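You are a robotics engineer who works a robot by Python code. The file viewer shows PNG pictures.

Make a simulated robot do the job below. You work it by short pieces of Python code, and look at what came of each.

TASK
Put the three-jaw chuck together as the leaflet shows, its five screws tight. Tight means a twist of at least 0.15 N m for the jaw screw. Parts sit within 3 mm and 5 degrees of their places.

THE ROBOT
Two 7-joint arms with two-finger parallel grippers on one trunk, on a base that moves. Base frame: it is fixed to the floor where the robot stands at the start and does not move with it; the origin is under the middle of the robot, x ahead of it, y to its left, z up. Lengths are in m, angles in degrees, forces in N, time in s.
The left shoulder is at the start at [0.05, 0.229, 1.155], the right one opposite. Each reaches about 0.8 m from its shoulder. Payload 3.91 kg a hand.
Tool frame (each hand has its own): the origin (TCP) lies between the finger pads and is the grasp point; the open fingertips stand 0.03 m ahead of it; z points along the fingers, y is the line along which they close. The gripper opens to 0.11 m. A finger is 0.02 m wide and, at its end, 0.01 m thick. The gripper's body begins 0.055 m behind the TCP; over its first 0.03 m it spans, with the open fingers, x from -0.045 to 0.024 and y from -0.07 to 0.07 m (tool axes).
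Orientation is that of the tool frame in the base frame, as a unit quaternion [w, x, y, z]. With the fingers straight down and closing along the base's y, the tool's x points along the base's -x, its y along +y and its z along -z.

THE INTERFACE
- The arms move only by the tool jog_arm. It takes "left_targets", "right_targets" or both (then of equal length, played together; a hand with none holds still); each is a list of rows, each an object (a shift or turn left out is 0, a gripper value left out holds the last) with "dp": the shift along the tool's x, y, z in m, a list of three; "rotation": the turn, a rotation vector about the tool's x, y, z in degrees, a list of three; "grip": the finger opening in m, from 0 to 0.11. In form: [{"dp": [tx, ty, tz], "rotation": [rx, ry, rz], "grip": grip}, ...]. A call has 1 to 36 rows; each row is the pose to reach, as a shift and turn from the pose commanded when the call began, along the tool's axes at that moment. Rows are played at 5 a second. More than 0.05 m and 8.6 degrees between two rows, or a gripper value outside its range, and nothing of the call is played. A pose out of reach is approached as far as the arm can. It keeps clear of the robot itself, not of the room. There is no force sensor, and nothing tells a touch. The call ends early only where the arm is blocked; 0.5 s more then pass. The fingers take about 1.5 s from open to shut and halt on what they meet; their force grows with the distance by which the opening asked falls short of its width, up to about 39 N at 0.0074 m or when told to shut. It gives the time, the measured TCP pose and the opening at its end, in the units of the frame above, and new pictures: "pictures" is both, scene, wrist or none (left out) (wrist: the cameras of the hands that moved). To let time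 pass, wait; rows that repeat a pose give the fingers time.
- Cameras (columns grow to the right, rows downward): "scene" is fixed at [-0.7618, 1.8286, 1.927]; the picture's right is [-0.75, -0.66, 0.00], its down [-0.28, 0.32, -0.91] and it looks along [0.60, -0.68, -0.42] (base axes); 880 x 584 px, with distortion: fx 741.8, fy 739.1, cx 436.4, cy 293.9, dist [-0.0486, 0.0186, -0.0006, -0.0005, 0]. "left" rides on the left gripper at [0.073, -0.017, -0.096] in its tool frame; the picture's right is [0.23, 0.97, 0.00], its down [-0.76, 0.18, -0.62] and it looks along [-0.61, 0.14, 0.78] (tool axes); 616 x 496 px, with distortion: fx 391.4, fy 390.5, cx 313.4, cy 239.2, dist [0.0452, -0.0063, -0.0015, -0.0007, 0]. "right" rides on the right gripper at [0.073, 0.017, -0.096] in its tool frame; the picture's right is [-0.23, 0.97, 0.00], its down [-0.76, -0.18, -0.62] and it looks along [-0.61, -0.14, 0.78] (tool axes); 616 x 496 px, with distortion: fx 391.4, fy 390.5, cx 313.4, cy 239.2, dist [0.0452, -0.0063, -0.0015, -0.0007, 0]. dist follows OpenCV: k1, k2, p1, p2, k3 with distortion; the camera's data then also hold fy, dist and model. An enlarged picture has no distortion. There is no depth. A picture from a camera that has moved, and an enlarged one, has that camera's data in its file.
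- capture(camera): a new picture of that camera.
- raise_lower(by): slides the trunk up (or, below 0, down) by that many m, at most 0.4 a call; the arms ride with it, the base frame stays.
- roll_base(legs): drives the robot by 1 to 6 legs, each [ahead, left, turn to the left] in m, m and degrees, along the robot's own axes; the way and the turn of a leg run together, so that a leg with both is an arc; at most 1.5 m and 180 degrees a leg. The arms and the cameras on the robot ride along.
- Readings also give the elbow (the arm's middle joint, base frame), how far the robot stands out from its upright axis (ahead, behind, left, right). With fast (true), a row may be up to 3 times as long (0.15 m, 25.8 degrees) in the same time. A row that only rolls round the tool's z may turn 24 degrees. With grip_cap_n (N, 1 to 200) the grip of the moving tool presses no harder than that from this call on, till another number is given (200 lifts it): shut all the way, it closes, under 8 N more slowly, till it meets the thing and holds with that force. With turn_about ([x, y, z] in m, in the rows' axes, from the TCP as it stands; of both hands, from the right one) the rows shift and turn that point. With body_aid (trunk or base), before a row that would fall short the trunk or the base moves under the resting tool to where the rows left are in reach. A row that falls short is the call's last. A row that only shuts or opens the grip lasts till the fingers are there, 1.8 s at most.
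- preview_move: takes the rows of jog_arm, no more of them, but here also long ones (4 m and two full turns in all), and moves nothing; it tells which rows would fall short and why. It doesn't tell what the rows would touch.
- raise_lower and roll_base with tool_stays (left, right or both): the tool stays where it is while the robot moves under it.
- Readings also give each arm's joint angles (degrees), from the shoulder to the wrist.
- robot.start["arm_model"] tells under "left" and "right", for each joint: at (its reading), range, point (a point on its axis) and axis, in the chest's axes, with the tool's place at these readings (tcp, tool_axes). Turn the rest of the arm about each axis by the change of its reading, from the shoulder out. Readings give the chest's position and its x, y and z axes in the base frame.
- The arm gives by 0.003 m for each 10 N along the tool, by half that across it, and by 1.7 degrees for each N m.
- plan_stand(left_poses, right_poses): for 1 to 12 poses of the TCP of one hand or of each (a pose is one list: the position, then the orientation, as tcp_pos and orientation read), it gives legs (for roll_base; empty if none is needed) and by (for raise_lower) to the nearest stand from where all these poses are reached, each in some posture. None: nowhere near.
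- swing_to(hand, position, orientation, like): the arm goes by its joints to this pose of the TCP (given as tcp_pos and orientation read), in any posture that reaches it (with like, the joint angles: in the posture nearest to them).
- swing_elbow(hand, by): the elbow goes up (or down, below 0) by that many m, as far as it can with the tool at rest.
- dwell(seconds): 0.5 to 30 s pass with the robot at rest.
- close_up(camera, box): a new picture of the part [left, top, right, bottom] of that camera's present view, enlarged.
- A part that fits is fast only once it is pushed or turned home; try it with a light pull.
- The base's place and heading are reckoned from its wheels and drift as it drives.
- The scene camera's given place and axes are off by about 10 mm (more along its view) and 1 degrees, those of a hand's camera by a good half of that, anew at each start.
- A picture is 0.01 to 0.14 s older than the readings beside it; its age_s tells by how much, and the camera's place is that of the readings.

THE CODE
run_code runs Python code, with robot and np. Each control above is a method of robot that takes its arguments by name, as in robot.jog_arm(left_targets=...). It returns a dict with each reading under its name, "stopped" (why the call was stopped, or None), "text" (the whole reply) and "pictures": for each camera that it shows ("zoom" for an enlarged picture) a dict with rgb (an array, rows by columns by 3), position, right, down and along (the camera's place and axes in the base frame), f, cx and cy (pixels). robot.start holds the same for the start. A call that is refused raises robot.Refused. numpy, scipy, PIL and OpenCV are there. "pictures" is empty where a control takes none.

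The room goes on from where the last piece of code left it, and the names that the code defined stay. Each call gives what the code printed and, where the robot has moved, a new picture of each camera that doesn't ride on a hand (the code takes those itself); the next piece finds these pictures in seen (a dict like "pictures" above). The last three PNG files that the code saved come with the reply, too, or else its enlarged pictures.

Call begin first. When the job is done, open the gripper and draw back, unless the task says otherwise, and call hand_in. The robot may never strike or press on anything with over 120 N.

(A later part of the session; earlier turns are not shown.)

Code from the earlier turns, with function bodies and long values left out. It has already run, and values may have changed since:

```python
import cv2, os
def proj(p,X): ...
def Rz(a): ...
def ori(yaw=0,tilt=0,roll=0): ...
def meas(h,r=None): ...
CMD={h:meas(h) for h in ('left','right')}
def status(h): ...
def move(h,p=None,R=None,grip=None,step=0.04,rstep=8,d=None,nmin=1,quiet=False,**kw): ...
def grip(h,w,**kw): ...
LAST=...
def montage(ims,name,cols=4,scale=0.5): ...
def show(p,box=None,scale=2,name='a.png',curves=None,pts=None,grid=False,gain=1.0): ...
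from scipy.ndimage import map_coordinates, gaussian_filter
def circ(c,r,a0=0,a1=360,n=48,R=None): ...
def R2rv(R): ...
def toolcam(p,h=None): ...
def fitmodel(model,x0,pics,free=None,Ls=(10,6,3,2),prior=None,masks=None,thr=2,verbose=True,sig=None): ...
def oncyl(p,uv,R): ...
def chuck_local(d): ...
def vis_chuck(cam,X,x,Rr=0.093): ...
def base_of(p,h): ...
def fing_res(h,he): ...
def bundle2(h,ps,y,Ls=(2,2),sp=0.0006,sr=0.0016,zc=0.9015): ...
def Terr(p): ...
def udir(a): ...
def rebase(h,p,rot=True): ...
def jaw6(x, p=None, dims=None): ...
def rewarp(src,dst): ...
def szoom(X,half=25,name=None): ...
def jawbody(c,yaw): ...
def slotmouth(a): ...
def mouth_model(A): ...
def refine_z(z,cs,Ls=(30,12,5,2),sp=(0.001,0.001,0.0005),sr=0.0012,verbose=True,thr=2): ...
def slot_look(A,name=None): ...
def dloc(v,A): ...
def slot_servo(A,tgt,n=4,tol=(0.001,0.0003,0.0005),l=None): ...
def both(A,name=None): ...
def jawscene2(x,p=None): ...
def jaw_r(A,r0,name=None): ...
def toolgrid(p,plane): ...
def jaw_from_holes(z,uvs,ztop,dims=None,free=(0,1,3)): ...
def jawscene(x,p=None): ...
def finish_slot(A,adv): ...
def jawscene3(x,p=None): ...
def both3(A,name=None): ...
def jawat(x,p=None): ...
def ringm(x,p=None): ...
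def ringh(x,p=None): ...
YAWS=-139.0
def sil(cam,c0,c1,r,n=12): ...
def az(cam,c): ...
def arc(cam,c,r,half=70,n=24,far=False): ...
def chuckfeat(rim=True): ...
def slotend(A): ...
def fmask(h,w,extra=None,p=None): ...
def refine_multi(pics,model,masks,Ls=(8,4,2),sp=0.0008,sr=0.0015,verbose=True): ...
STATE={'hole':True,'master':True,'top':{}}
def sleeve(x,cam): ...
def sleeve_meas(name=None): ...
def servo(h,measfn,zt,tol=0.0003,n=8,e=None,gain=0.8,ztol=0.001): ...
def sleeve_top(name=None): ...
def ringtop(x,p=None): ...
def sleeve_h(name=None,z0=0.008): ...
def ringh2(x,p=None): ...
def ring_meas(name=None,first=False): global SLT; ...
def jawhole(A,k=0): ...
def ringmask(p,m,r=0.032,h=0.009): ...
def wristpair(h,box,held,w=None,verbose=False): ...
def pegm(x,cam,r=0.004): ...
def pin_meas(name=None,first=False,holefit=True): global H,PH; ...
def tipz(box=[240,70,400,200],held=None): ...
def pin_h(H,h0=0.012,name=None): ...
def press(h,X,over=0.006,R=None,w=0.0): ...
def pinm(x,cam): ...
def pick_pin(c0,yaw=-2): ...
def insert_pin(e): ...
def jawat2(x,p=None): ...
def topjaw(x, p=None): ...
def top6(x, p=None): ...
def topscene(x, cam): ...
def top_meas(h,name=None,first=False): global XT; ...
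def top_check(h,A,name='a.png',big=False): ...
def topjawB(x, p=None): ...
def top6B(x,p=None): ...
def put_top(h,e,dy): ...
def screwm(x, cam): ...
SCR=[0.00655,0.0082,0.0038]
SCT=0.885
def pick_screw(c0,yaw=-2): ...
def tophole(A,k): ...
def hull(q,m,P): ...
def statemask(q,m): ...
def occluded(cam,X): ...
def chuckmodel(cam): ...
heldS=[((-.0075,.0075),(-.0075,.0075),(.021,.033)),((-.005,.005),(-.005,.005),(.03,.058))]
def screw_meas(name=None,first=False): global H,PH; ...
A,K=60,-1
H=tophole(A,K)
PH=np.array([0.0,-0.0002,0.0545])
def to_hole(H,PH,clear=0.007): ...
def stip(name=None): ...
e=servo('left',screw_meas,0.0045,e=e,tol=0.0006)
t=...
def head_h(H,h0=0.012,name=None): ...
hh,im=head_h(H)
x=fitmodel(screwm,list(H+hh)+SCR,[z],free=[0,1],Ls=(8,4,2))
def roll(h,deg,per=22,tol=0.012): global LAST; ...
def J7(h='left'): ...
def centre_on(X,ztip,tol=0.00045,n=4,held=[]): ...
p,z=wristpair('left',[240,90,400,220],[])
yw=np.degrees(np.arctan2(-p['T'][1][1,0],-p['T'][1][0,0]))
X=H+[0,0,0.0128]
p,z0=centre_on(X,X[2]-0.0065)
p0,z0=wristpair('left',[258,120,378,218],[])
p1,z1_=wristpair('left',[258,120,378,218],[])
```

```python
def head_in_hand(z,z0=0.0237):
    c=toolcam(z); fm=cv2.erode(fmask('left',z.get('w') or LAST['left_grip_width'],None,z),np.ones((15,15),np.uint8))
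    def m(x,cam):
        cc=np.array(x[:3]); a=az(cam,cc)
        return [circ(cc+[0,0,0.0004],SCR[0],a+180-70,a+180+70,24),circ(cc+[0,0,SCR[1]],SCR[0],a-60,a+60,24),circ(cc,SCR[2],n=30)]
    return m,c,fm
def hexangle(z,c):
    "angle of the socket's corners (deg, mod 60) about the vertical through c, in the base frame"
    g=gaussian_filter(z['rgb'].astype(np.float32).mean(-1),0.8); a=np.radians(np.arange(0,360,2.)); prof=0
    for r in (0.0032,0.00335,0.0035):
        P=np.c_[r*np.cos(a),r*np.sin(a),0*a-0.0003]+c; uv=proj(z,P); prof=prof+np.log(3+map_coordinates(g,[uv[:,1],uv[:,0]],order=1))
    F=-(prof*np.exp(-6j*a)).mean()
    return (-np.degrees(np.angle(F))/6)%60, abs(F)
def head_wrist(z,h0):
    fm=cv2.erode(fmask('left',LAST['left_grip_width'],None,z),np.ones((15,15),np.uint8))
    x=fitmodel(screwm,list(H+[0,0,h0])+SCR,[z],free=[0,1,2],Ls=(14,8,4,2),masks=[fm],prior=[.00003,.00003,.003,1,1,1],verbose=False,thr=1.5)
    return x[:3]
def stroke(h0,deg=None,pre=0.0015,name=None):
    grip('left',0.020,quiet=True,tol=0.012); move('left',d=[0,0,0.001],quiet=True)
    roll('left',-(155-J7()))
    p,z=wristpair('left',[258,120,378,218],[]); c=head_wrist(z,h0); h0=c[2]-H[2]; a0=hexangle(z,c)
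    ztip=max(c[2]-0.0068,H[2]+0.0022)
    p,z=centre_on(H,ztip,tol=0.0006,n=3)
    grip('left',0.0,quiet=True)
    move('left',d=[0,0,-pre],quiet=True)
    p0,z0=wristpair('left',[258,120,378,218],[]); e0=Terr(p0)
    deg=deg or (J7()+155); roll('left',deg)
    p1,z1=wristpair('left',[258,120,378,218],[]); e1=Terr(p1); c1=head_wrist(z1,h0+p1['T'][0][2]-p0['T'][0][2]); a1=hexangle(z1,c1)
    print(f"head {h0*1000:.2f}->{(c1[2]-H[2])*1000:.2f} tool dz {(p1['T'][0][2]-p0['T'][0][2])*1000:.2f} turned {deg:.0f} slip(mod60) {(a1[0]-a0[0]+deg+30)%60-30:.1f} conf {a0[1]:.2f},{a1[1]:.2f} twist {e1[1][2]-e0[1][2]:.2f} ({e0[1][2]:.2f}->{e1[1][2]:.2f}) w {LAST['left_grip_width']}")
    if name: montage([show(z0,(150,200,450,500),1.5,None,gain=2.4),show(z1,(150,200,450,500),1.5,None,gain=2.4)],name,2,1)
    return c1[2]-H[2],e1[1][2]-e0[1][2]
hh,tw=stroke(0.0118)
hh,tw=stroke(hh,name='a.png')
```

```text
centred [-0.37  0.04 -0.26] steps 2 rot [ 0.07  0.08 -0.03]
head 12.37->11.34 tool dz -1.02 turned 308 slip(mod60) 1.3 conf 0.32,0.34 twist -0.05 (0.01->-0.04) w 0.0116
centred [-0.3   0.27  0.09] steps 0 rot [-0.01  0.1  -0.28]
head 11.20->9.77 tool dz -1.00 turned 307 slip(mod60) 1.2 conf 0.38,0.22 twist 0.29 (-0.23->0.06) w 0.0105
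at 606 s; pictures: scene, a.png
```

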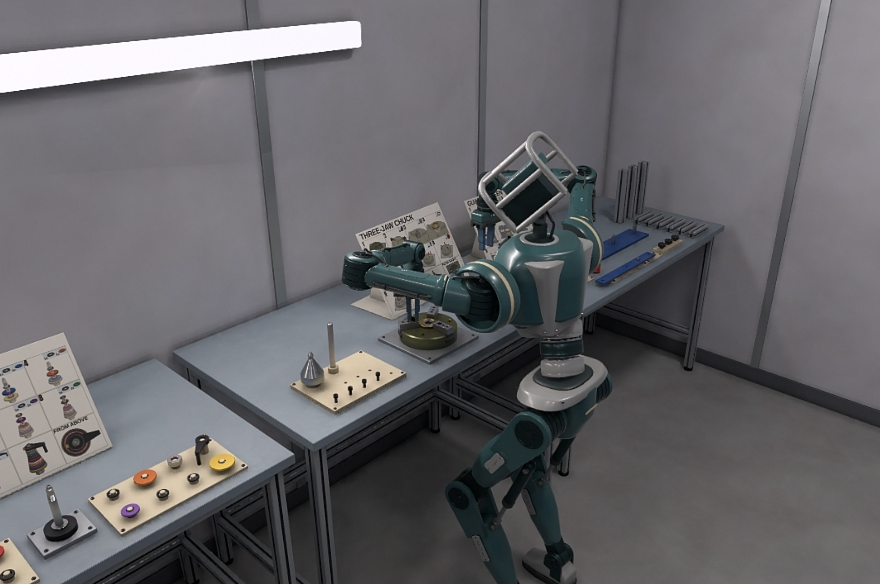

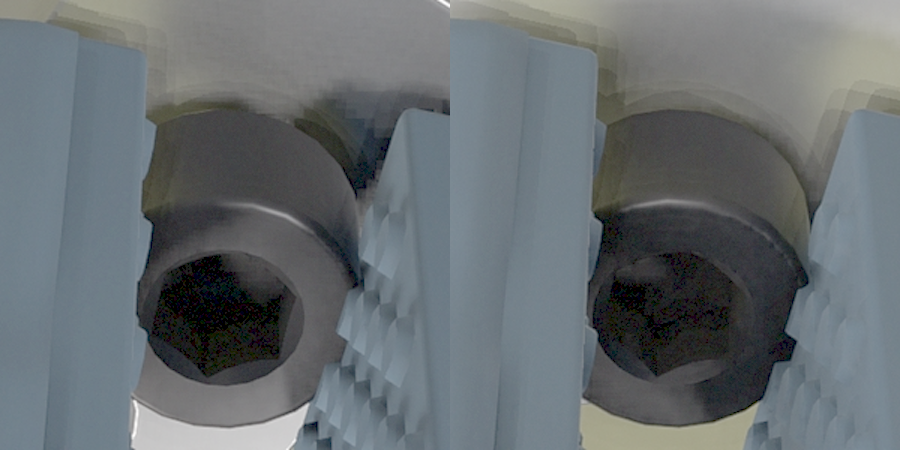

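```python
hh,tw=stroke(hh)
def fine(h0,steps,name='a.png',pre=0.0008):
    grip('left',0.020,quiet=True,tol=0.012); move('left',d=[0,0,0.001],quiet=True)
    roll('left',-(155-J7()))
    p,z=wristpair('left',[258,120,378,218],[]); c=head_wrist(z,h0); h0=c[2]-H[2]
    p,z=centre_on(H,max(c[2]-0.0068,H[2]+0.0018),tol=0.0006,n=3); a0=hexangle(z,c)
    grip('left',0.0,quiet=True); move('left',d=[0,0,-pre],quiet=True)
    p0,z0=wristpair('left',[258,120,378,218],[]); e0=Terr(p0); tot=0; ims=[show(z0,(150,200,450,500),1,None,gain=2.4)]
    for d in steps:
        roll('left',d); tot+=d
        p1,z1=wristpair('left',[258,120,378,218],[]); e1=Terr(p1); c1=head_wrist(z1,h0+p1['T'][0][2]-p0['T'][0][2]); a1=hexangle(z1,c1)
        print(f"turned {tot} head {(c1[2]-H[2])*1000:.2f} tool dz {(p1['T'][0][2]-p0['T'][0][2])*1000:.2f} hex {a1[0]:.1f} slip {(a1[0]-a0[0]+tot+30)%60-30:.1f} conf {a1[1]:.2f} twist {e1[1][2]-e0[1][2]:.2f} abs {e1[1]} w {LAST['left_grip_width']}")
        ims.append(show(z1,(150,200,450,500),1,None,gain=2.4))
    montage(ims,name,5,1)
    return c1[2]-H[2]
hh=fine(hh,[40]*7)
```

```text
centred [-0.34 -0.39  0.02] steps 0 rot [ 0.09  0.15 -0.16]
head 9.85->9.58 tool dz -0.99 turned 307 slip(mod60) 3.9 conf 0.43,0.20 twist 0.24 (-0.17->0.07) w 0.0112
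centred [ 0.11 -0.36  0.3 ] steps 0 rot [ 0.13  0.08 -0.25]
turned 40 head 9.29 tool dz 0.09 hex 36.0 slip 12.1 conf 0.28 twist 0.11 abs [ 0.09 -0.08 -0.14] w 0.0106
turned 80 head 9.18 tool dz 0.05 hex 3.3 slip 19.4 conf 0.28 twist 0.11 abs [ 0.13 -0.03 -0.14] w 0.0106
turned 120 head 9.11 tool dz -0.36 hex 25.2 slip 21.4 conf 0.24 twist 0.14 abs [ 0.08 -0.06 -0.11] w 0.0106
turned 160 head 8.23 tool dz -0.67 hex 34.5 slip 10.7 conf 0.16 twist 0.29 abs [ 0.16 -0.03  0.04] w 0.0106
turned 200 head 7.78 tool dz -0.88 hex 55.4 slip 11.6 conf 0.30 twist 0.45 abs [ 0.37 -0.15  0.2 ] w 0.0106
turned 240 head 7.25 tool dz -0.68 hex 27.0 slip 23.2 conf 0.34 twist 0.36 abs [0.07 0.08 0.11] w 0.0106
turned 280 head 8.49 tool dz -0.52 hex 46.2 slip 22.4 conf 0.18 twist 0.19 abs [ 0.07 -0.07 -0.06] w 0.011
at 633 s; pictures: scene, a.png
```

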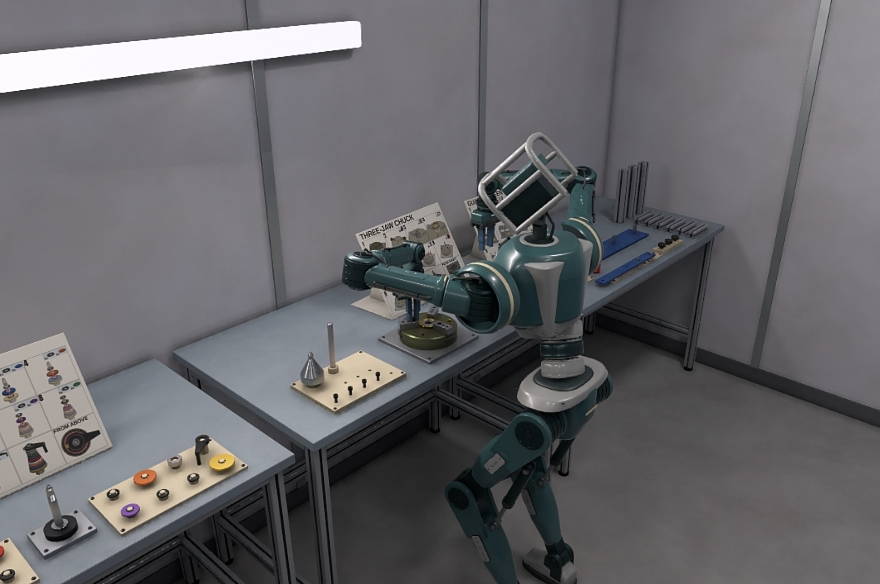

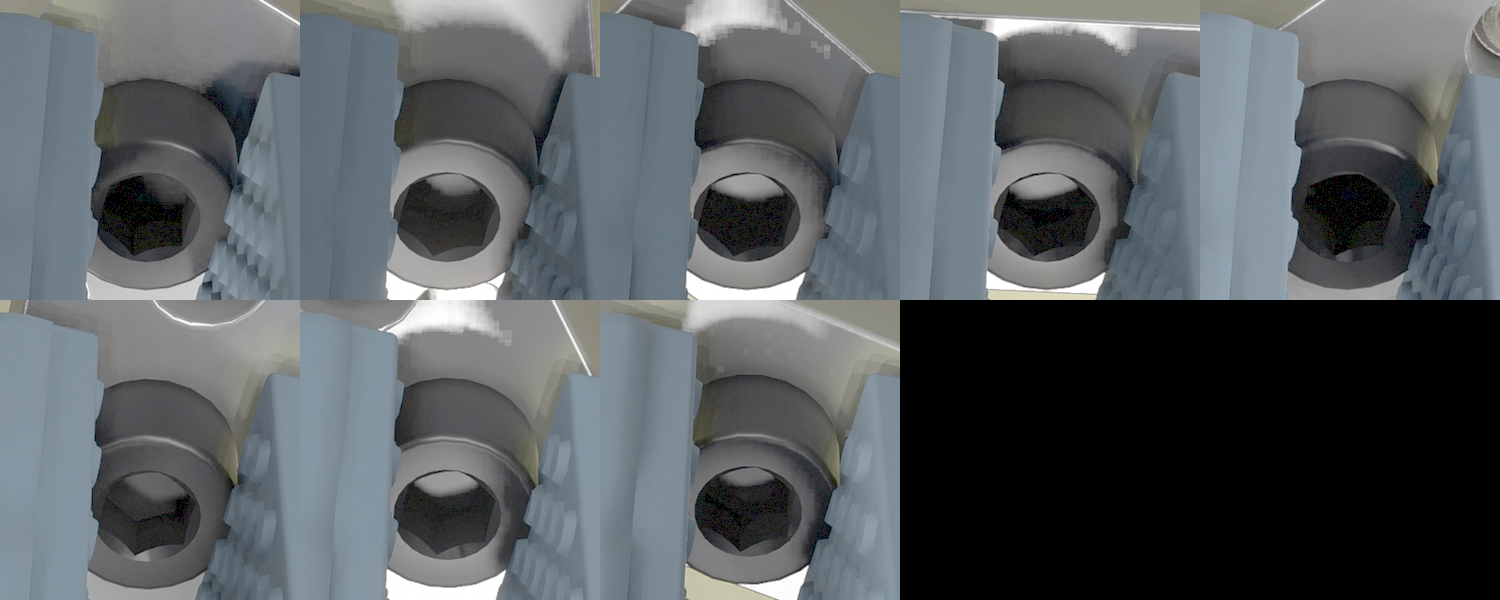

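```python
grip('left',0.020,quiet=True,tol=0.012); move('left',d=[0,0,0.025],quiet=True)
hh,im=head_h(H,0.0085,'a.png'); print(hh*1000)
```

```text
[-0.0658 -0.0833  7.8505]
at 634 s; pictures: scene, a.png
```

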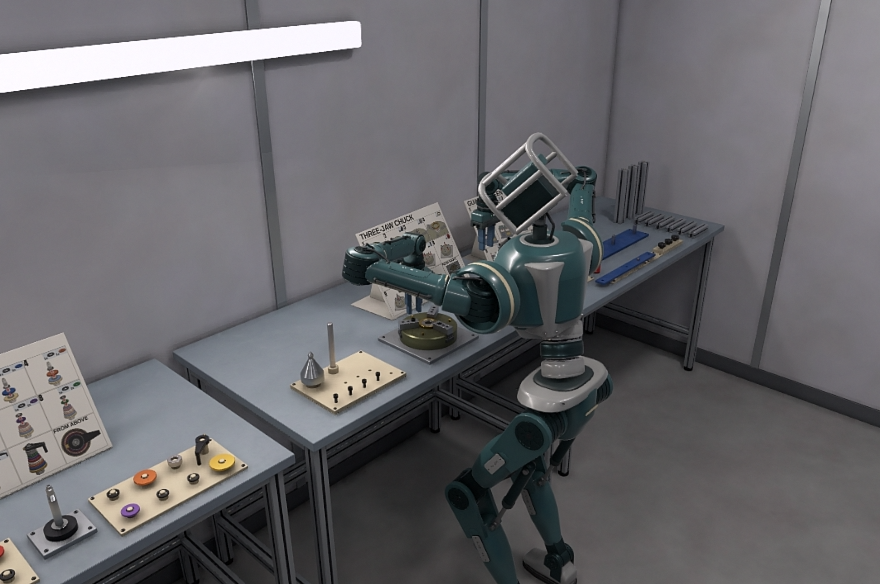

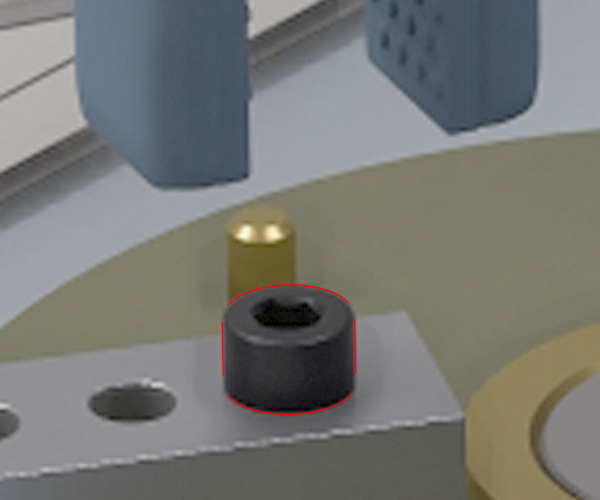

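```python
def head_free(z,h0):
    fm=cv2.erode(fmask('left',LAST['left_grip_width'],None,z),np.ones((15,15),np.uint8))
    return fitmodel(screwm,list(H+[0,0,h0])+SCR,[z],free=[0,1],Ls=(10,6,4,2),masks=[fm],verbose=False,thr=1.5)[:3]
def topview(z,c,n=200,half=0.0075,gain=2.4):
    "the head's top seen from straight above, base axes"
    u=np.linspace(half,-half,n); Y,X_=np.meshgrid(u,u); P=np.c_[X_.ravel()+c[0],Y.ravel()+c[1],np.full(n*n,c[2]-0.0003)]
    uv=proj(z,P).astype(np.float32); im=cv2.remap(cv2.GaussianBlur(z['rgb'],(0,0),0.8),uv[:,0].reshape(n,n),uv[:,1].reshape(n,n),cv2.INTER_LINEAR)
    return (255*(im/255.)**(1/gain)).astype(np.uint8)
def tighten(steps,name='a.png',zt=0.0018,back=True):
    if back: roll('left',-(120-J7()))
    centre_on(H,H[2]+0.012,tol=0.0008,n=1)
    p,z=centre_on(H,H[2]+zt,tol=0.0005,n=3)
    grip('left',0.0,quiet=True)
    p0,z0=wristpair('left',[258,120,378,218],[]); e0=Terr(p0); tot=0; c=head_free(z0,0.0079); ims=[topview(z0,c)]; a0=hexangle(z0,c); print('start hex',np.round(a0,2),e0)
    for d in steps:
        roll('left',d); tot+=d
        p1,z1=wristpair('left',[258,120,378,218],[]); e1=Terr(p1); c1=head_free(z1,0.0079); a1=hexangle(z1,c1)
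        print(f"turned {tot} hex {a1[0]:.1f} conf {a1[1]:.2f} twist {e1[1][2]-e0[1][2]:.2f} abs {e1[1]} pos {e1[0]} w {LAST['left_grip_width']}")
        ims.append(topview(z1,c1))
    montage(ims,name,5,1)
tighten([15]*9)
```

```text
centred [ 0.38 -0.39  0.05] steps 1 rot [ 0.03 -0.08 -0.03]
centred [-0.2   0.4  -0.53] steps 1 rot [ 0.06 -0.14 -0.05]
start hex [40.8   0.32] (array([0.27, 0.16, 0.35]), array([ 0.04, -0.14, -0.1 ]))
turned 15 hex 37.7 conf 0.29 twist 0.19 abs [ 0.13 -0.09  0.09] pos [0.45 0.16 0.16] w 0.0118
turned 30 hex 30.1 conf 0.27 twist 0.24 abs [ 0.07 -0.13  0.14] pos [0.53 0.17 0.26] w 0.0119
turned 45 hex 19.9 conf 0.06 twist 0.15 abs [ 0.03 -0.2   0.05] pos [0.17 0.18 0.11] w 0.012
turned 60 hex 46.8 conf 0.17 twist 0.14 abs [ 0.26 -0.03  0.04] pos [0.72 0.07 0.03] w 0.0115
turned 75 hex 43.4 conf 0.43 twist 0.33 abs [ 0.2  -0.1   0.23] pos [ 1.55 -0.58 -0.16] w 0.0118
turned 90 hex 37.5 conf 0.40 twist 0.45 abs [ 0.21 -0.13  0.35] pos [ 1.16 -0.62 -0.29] w 0.0118
turned 105 hex 38.0 conf 0.36 twist 0.33 abs [ 0.07 -0.2   0.23] pos [ 1.06 -1.01 -0.38] w 0.012
turned 120 hex 35.3 conf 0.25 twist 0.30 abs [ 0.   -0.19  0.2 ] pos [ 0.77 -0.92 -0.41] w 0.0112
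turned 135 hex 41.8 conf 0.43 twist 0.41 abs [-0.08 -0.21  0.31] pos [ 0.33 -1.2  -0.25] w 0.0115
at 651 s; pictures: scene, a.png
```

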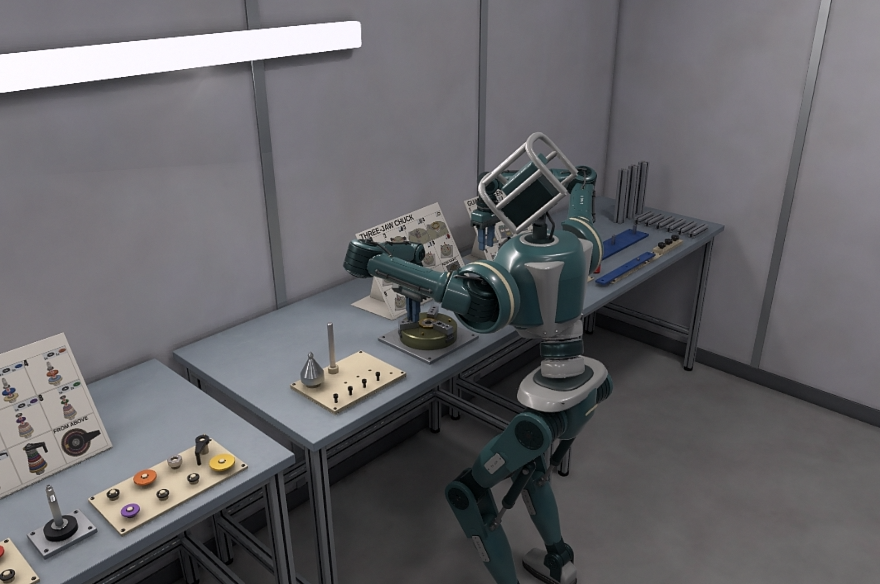

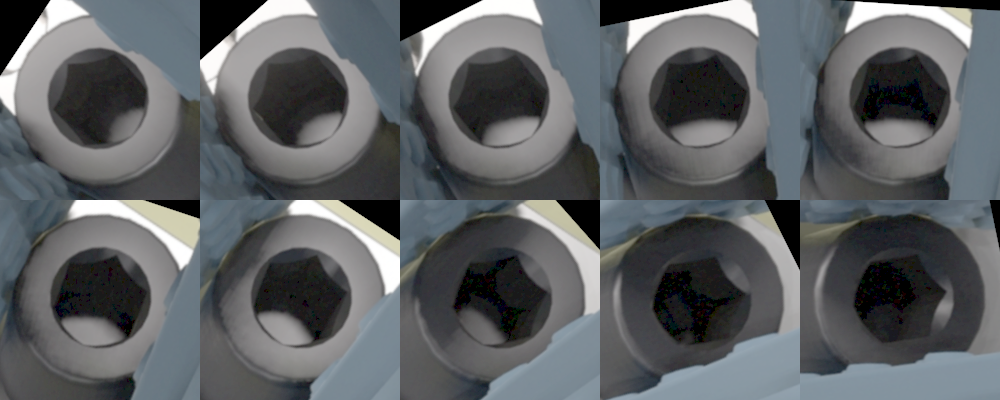

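```python
def leave_screw():
    grip('left',0.020,quiet=True,tol=0.012); move('left',d=[0,0,0.03],step=0.012,quiet=True)
    hh,im=head_h(H,0.008); print('head',np.round(hh*1000,2))
    p,z=wristpair('left',[240,70,400,200],[]); rebase('left',p)
    move('left',d=[0,0,0.03],quiet=True)
    yw=np.degrees(np.arctan2(-CMD['left'][1][1,0],-CMD['left'][1][0,0])); roll('left',J7()-40)
    return im
def to_plate(c):
    move('left',[0.56,0.42,1.02],ori(-30),quiet=True); move('left',[0.52,0.53,1.0],ori(-2),quiet=True)
    move('left',[c[0]-0.003,c[1],0.975],quiet=True)
def from_plate():
    p0=CMD['left'][0]; move('left',[p0[0],p0[1],0.985],quiet=True); move('left',[0.515,0.55,0.995],quiet=True)
SCREWS=[np.array([0.5066+0.0021*i,0.5503+0.0510*i,SCT]) for i in range(5)]
im=leave_screw(); print(status('left'))
to_plate(SCREWS[1]); p,zsc=pick_screw(SCREWS[1]); from_plate()
A,K=60,1; H=tophole(A,K); PH=np.array([0.0008,0.0,0.054])
to_hole(H,PH,0.009)
e=screw_meas('b.png',True)
```

```text
head [-0.06 -0.08  7.83]
left t=655 p=[0.5971 0.3576 1.0147] err_mm=[1.7 1.  0.1] rot_err=[ 0.32  0.18 -0.1 ] grip=0.0196 J=[117.6, 26.9, -113.2, 108.4, 110.8, -73.9, 38.8]
screw [0.5081 0.6008 0.885 ]
screw [0.5076 0.601  0.885 ]
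left t=663 p=[0.5087 0.6011 0.9089] err_mm=[1.1 0.1 0.9] rot_err=[ 0.23 -0.    0.17] grip=0.0117 J=[113.2, 81.1, -126.0, 130.7, 84.0, -77.9, 46.9]
left t=673 p=[0.6157 0.3833 0.9864] err_mm=[ 1.8 -0.6  0.9] rot_err=[ 0.04 -0.11 -0.25] grip=0.0117 J=[101.4, 33.6, -99.6, 106.9, 98.1, -84.2, -67.5]
refine [ 0.04 -0.51 -0.1  -1.76 -1.34  3.8 ] n [111, 21] med 0.22
fit: n 60 median px 0.16 inl 1.0
PH [ 1.8662 -0.0856 53.4618]
fit: n 66 median px 0.35 inl 0.92
rel [ 2.15 -0.14  9.87] by wrist [ 1.4  -0.9   9.33] hole [ 0.12 -0.05  0.  ] rot [-0.07 -0.16  0.05]
at 674 s; pictures: scene, a.png, b.png
```

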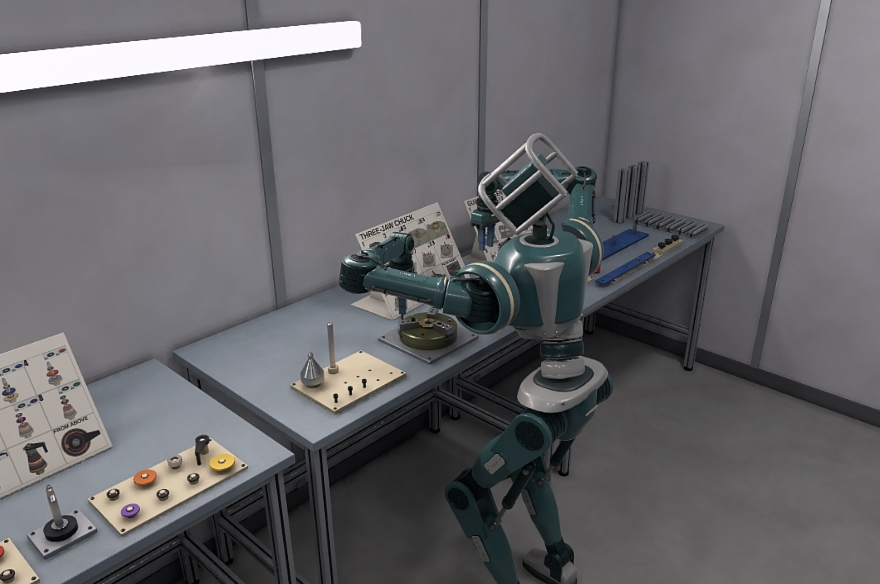

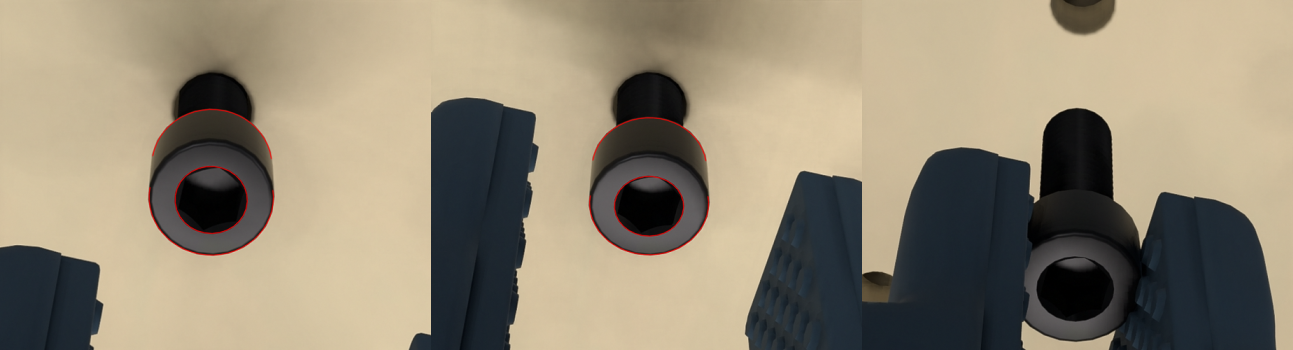

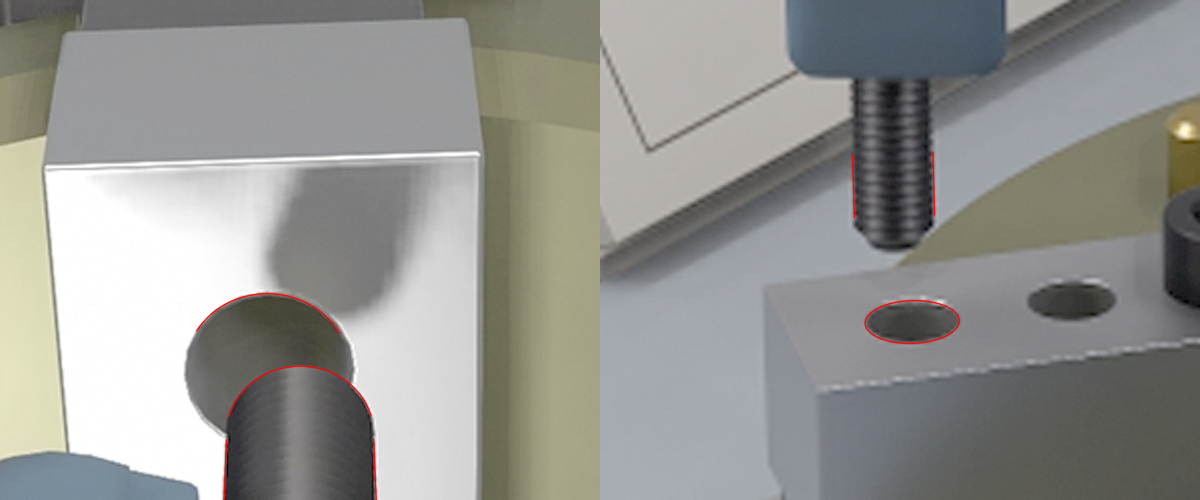

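```python
def insert_screw(e):
    e=servo('left',screw_meas,0.0045,e=e,tol=0.0006)
    move('left',d=[-e[0]*.5,-e[1]*.5,-e[2]-0.005],step=0.002,quiet=True)
    t,p,z=stip()
    assert t[2]<-0.0035
    move('left',d=[-t[0]*.5,-t[1]*.5,-0.016-t[2]],step=0.003,quiet=True); t,p,z=stip()
    move('left',d=[-t[0]*.5,-t[1]*.5,-0.0205-t[2]],step=0.002,quiet=True,tol=0.012); t,p,z=stip()
    move('left',d=[0,0,0.001],quiet=True,tol=0.012)
    grip('left',0.018,quiet=True); STATE['screws'].append((A,K))
    move('left',d=[0,0,0.025],step=0.012,quiet=True)
    hh,im=head_h(H); print('head',np.round(hh*1000,2))
    return hh[2],im
def run_down(h0,n=6):
    roll('left',-(155-J7()))
    p,z=wristpair('left',[240,90,400,220],[]); rebase('left',p); yw=np.degrees(np.arctan2(-p['T'][1][1,0],-p['T'][1][0,0]))
    move('left',R=ori(yw),quiet=True)
    centre_on(H,H[2]+h0+0.004,tol=0.0008,n=2)
    for i in range(n):
        centre_on(H,H[2]+max(h0-0.0066,0.0022),tol=0.0006,n=3)
        grip('left',0.0,quiet=True)
        pre=0.0015 if h0>0.0085 else 0.0003
        move('left',d=[0,0,-pre],quiet=True)
        p0,z0=wristpair('left',[258,120,378,218],[]); e0=Terr(p0)
        deg=J7()+155 if i<n-1 else 150; roll('left',deg)
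        p1,z1=wristpair('left',[258,120,378,218],[]); e1=Terr(p1); dz=p1['T'][0][2]-p0['T'][0][2]
        print(f"  stroke {i}: h0 {h0*1000:.1f} turned {deg:.0f} dz {dz*1000:.2f} twist {e0[1][2]:.2f}->{e1[1][2]:.2f} w {LAST['left_grip_width']}")
        h0=max(0.0079,h0-0.00106*deg/308) if dz<-0.0003 or i>1 else h0
        if i<n-1:
            grip('left',0.018,quiet=True,tol=0.012); move('left',d=[0,0,0.0008],quiet=True); roll('left',-(155-J7()))
def leave_screw():
    grip('left',0.018,quiet=True,tol=0.012); move('left',d=[0,0,0.03],step=0.012,quiet=True)
    roll('left',J7()+60)
    hh,im=head_h(H,0.008); print('head',np.round(hh*1000,2))
    p,z=wristpair('left',[240,70,400,200],[]); rebase('left',p)
    move('left',d=[0,0,0.03],quiet=True)
    roll('left',J7()-40)
    return im
h0,a=insert_screw(e); assert 0.011<h0<0.0145
run_down(h0); b=leave_screw(); montage([a,b],'a.png',2,1)
```

```text
rel [0.58 0.43 4.5 ] by wrist [0.56 0.42 4.48] hole [0. 0. 0.] rot [-0.06 -0.12 -0.2 ]
rel [0.61 0.37 4.54] by wrist [0.59 0.35 4.51] hole [0. 0. 0.] rot [-0.06 -0.13 -0.21]
rel [-0.86 -0.48  4.27] by wrist [-0.89 -0.53  4.17] hole [0. 0. 0.] rot [-0.11 -0.22 -0.07]
rel [0.08 0.02 3.98] by wrist [0.08 0.03 4.01] hole [0. 0. 0.] rot [-0.06 -0.18 -0.14]
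tip [ 0.2  -0.13 -6.08] err [ 1.89 -0.78 -1.27] [-0.03 -0.13 -0.15]
tip [ -0.53  -0.74 -15.04] err [ 1.29 -1.37 -0.31] [-0.13 -0.11 -0.21]
tip [  0.3   -0.26 -19.49] err [ 1.82 -1.4   0.69] [ 0.03 -0.13 -0.22]
head [-0.   -0.   12.76]
centred [ 0.25  0.05 -0.61] steps 1 rot [ 0.25 -0.11 -0.05]
centred [0.13 0.03 0.29] steps 3 rot [ 0.26 -0.09  0.  ]
  stroke 0: h0 12.8 turned 309 dz -0.83 twist 0.01->-0.38 w 0.0118
centred [0.06 0.44 0.51] steps 0 rot [-0.06 -0.2   0.06]
  stroke 1: h0 11.7 turned 308 dz -0.90 twist 0.02->-0.34 w 0.0116
centred [ 0.52 -0.09  0.33] steps 0 rot [-0.2  -0.15  0.19]
  stroke 2: h0 10.6 turned 308 dz -0.59 twist 0.09->-0.31 w 0.0108
centred [-0.44 -0.21  0.05] steps 1 rot [-0.09 -0.08 -0.11]
  stroke 3: h0 9.6 turned 308 dz -0.94 twist -0.08->-0.01 w 0.0114
centred [0.42 0.03 0.65] steps 3 rot [ 0.07  0.01 -0.11]
  stroke 4: h0 8.5 turned 308 dz -0.24 twist 0.00->-0.05 w 0.0115
centred [-0.31 -0.23  0.45] steps 1 rot [-0.22  0.08 -0.26]
  stroke 5: h0 7.9 turned 150 dz -0.47 twist -0.03->-0.02 w 0.012
head [-0.05 -0.06  7.75]
at 760 s; pictures: scene, a.png
```

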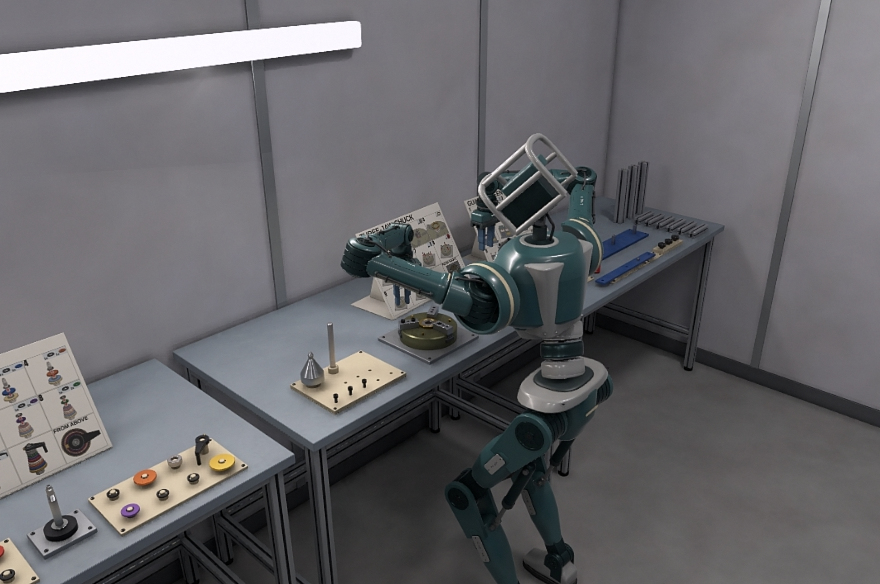

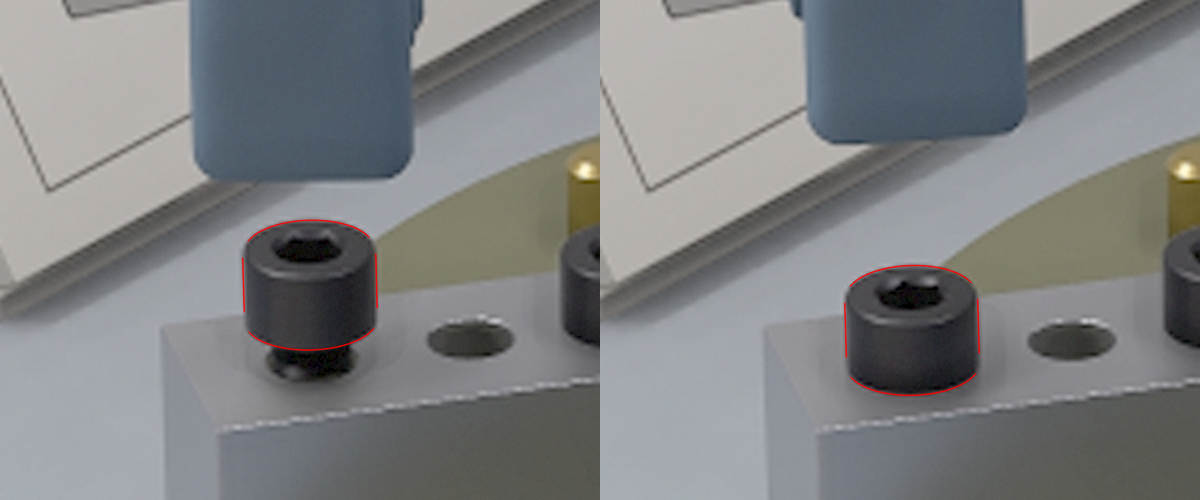

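```python
import inspect
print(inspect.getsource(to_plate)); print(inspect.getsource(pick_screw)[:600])
to_plate(SCREWS[2]); p,zsc=pick_screw(SCREWS[2]); print(LAST['left_grip_width'], J7())
```

```text
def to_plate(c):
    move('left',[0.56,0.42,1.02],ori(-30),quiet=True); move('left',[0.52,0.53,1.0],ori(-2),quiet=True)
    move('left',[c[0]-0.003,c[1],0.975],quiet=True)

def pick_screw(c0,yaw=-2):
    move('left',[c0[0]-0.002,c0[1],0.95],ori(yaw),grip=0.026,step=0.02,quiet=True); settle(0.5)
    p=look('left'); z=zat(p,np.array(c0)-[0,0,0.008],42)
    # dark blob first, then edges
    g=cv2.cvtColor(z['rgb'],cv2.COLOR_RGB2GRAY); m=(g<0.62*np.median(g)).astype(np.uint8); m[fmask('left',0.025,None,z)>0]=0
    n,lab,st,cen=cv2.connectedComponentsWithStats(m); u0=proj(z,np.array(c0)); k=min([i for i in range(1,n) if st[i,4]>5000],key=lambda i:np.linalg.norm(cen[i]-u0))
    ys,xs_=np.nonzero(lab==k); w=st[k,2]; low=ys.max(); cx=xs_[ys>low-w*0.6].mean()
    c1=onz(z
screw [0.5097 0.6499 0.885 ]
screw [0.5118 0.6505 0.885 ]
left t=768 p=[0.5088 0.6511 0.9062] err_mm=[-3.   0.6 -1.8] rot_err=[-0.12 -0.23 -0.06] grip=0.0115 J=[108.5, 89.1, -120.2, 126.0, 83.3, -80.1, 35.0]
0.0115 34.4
at 771 s; pictures: scene, a.png
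```

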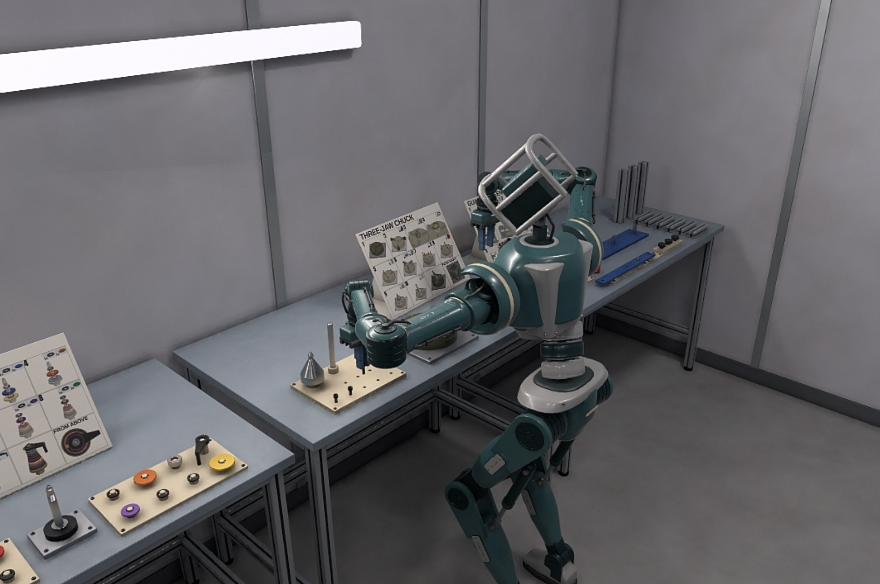

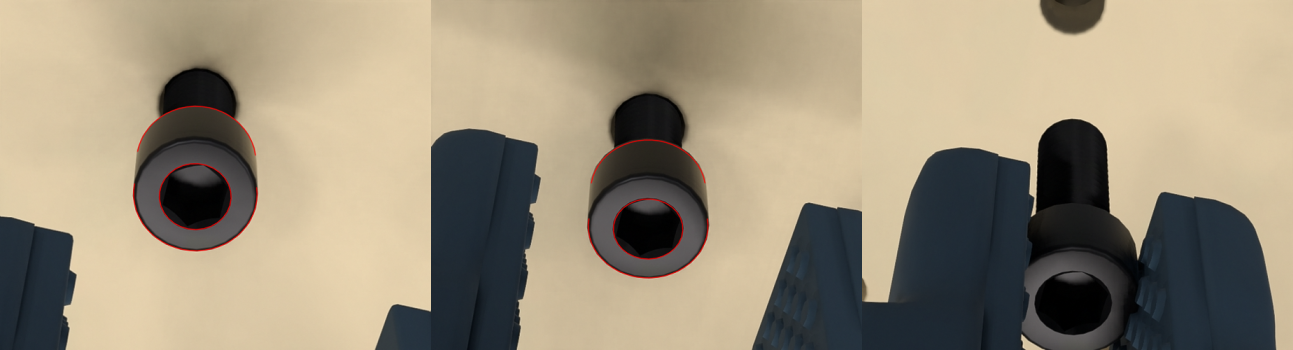

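```python
from_plate()
A,K=-60,-1; H=tophole(A,K); print(H); PH=np.array([0.0015,0.0,0.054]); to_hole(H,PH,0.009); e=screw_meas('b.png',True)
```

```text
[0.5941 0.2756 0.9225]
left t=779 p=[0.5901 0.2774 0.986 ] err_mm=[-2.8  2.8  0.5] rot_err=[-0.17 -0.19 -0.04] grip=0.0115 J=[101.2, 15.8, -98.8, 101.3, 99.3, -82.2, -55.3]
refine [-0.28 -1.46  0.19 -0.15 -0.46  0.08] n [268, 75] med 0.27
fit: n 56 median px 0.17 inl 1.0
PH [ 0.8115 -0.3553 52.6305]
fit: n 64 median px 0.38 inl 0.72
rel [-2.79  0.04 11.02] by wrist [-2.04  0.22  9.65] hole [-0.05 -0.04  0.  ] rot [-0.2  -0.14  0.02]
at 779 s; pictures: scene, b.png
```

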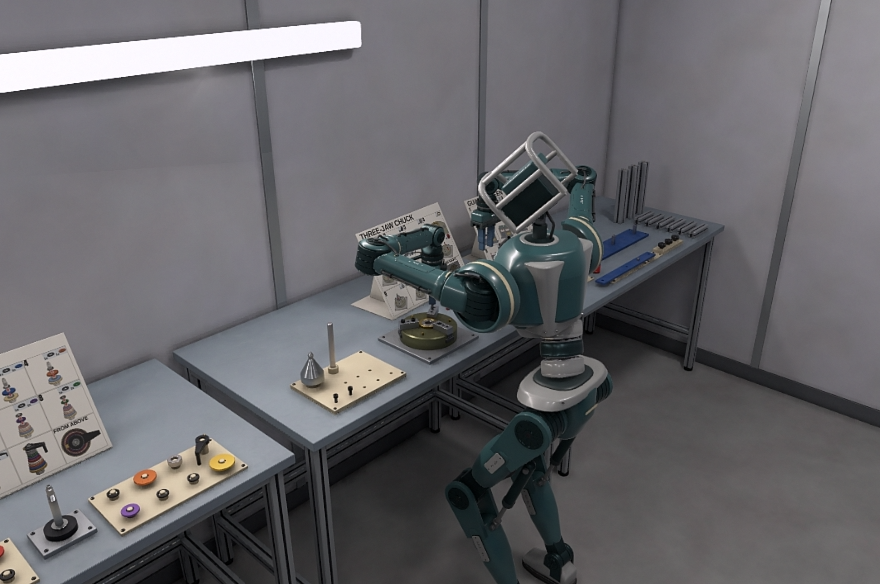

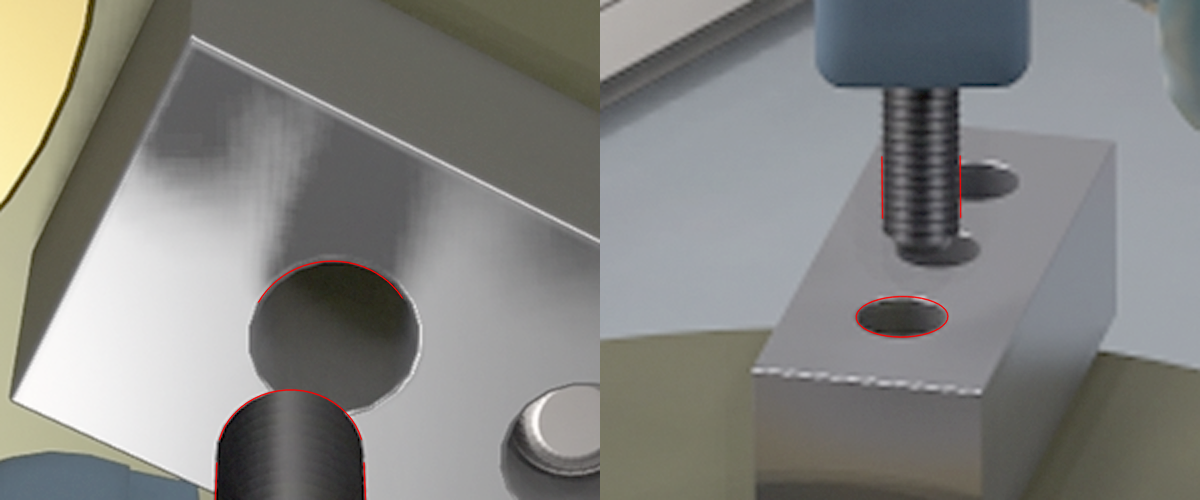

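```python
h0,a=insert_screw(e); assert 0.011<h0<0.0145; run_down(h0); b=leave_screw(); montage([a,b],'a.png',2,1)
```

```text
rel [-0.16 -0.32  4.32] by wrist [-0.19 -0.33  4.32] hole [0. 0. 0.] rot [-0.13 -0.14 -0.03]
tip [ 0.5  -0.72 -4.83] err [-1.8  -0.51  0.65] [-0.2  -0.14 -0.01]
tip [ -0.01  -0.71 -17.02] err [-2.04 -0.89 -0.37] [-0.16 -0.12 -0.03]
tip [  0.82  -0.02 -20.73] err [-1.23 -0.61 -0.59] [-0.1  -0.13 -0.04]
head [ 0.62  0.01 11.75]
centred [-0.24  0.38  0.48] steps 1 rot [ 0.   -0.03 -0.05]
centred [ 0.51 -0.3  -0.25] steps 1 rot [-0.01 -0.05 -0.03]
  stroke 0: h0 11.7 turned 308 dz -1.52 twist -0.04->-0.15 w 0.0104
centred [-0.36  0.22 -0.34] steps 1 rot [-0.12 -0.1  -0.14]
  stroke 1: h0 10.7 turned 307 dz 0.30 twist -0.19->-0.40 w 0.0105
centred [ 0.16 -0.15 -0.34] steps 1 rot [-0.24  0.   -0.24]
  stroke 2: h0 10.7 turned 307 dz 0.29 twist -0.23->0.02 w 0.0103
centred [-0.36 -0.37 -0.14] steps 1 rot [-0.12 -0.21 -0.09]
  stroke 3: h0 9.6 turned 307 dz 0.32 twist -0.09->-0.42 w 0.0104
centred [ 0.31 -0.32  0.12] steps 2 rot [-0.18 -0.03  0.03]
  stroke 4: h0 8.6 turned 307 dz 0.20 twist 0.03->-0.41 w 0.0104
centred [-0.37  0.28 -0.42] steps 0 rot [-0.39 -0.13 -0.11]
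  stroke 5: h0 7.9 turned 150 dz 0.15 twist -0.23->-0.51 w 0.0104
head [0.32 0.03 8.5 ]
at 859 s; pictures: scene, a.png
```

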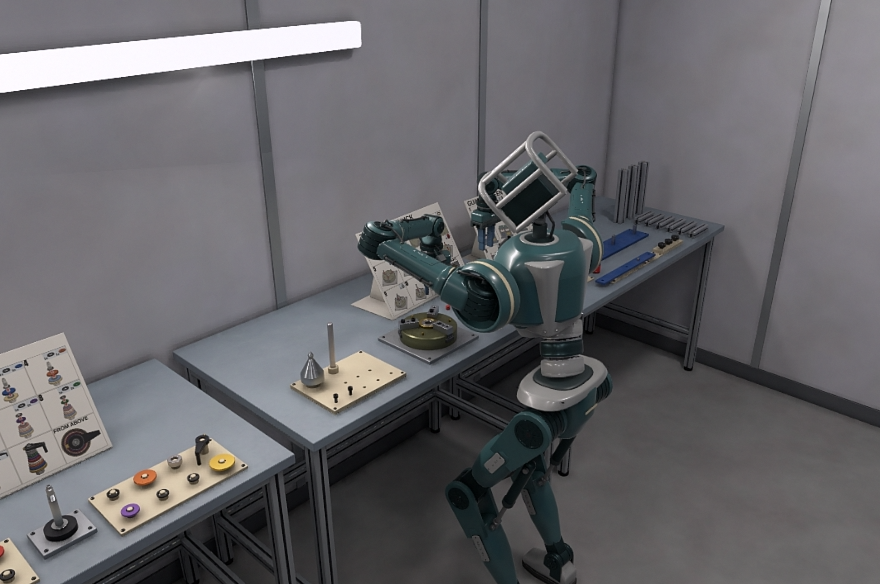

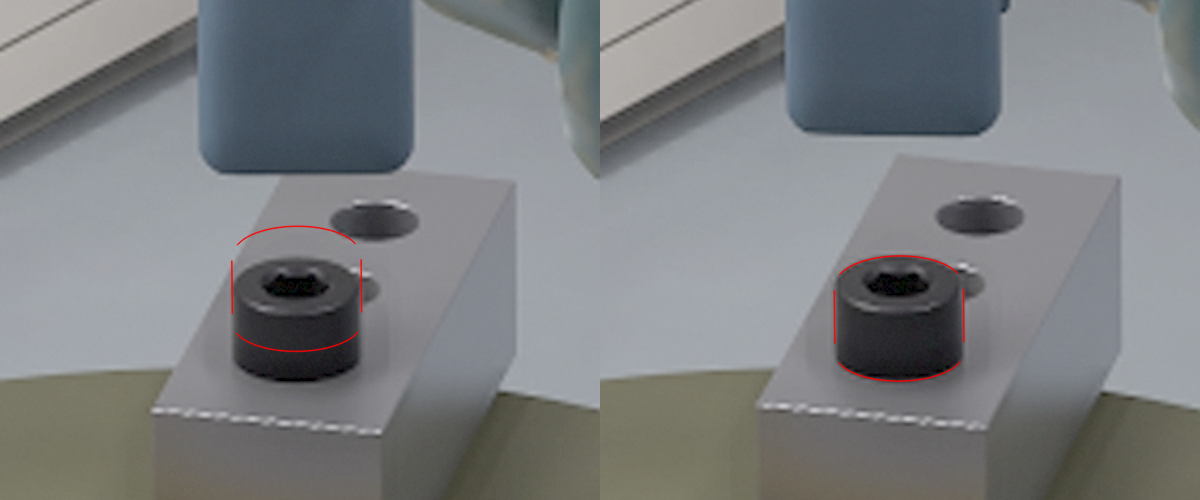

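```python
print(J7())
roll('left',J7()+55)
print(status('left'))
```

```text
38.4
left t=860 p=[0.594  0.2759 1.0159] err_mm=[-0.7  2.4  0.5] rot_err=[-0.07 -0.07  0.03] grip=0.0183 J=[103.2, 15.8, -96.4, 99.8, 102.3, -85.1, -53.4]
at 860 s; pictures: scene
```

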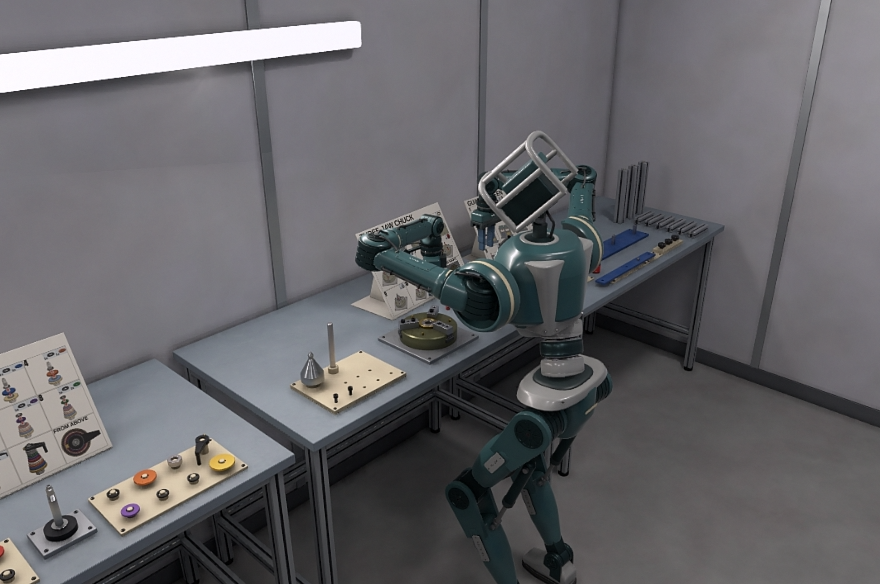

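```python
move('left',[H[0],H[1],H[2]+0.0305+0.022],ori(YAWS),step=0.015,quiet=True)
centre_on(H,H[2]+0.012,tol=0.0008,n=2)
p,z=centre_on(H,H[2]+0.0025,tol=0.0006,n=3)
grip('left',0.0,quiet=True)
ims=[]
for dzz in [0,0.002,0.002]:
    if dzz: move('left',d=[0,0,dzz],quiet=True,tol=0.012)
    p,z=wristpair('left',[240,90,400,220],[]); print('tip z',(p['T'][0][2]-0.0305-H[2])*1000,Terr(p),LAST['left_grip_width'])
    ims.append(show(szoom(H+[0,0,0.008],9),(290,140,590,390),2,None,gain=1.8))
montage(ims,'a.png',3,0.7)
```

```text
centred [-0.17  0.1  -0.68] steps 1 rot [ 0.07 -0.06  0.25]
centred [ 0.15 -0.    0.62] steps 2 rot [ 0.13 -0.07  0.21]
tip z 3.1576334842621234 (array([-1.15, -0.18,  0.48]), array([ 0.12, -0.11,  0.19])) 0.0105
tip z 5.2095159819463 (array([-1.09, -0.15,  0.53]), array([ 0.14, -0.1 ,  0.23])) 0.0105
tip z 6.621353317680434 (array([-1.05,  0.26, -0.06]), array([ 0.13, -0.12,  0.24])) 0.0105
at 869 s; pictures: scene, a.png
```

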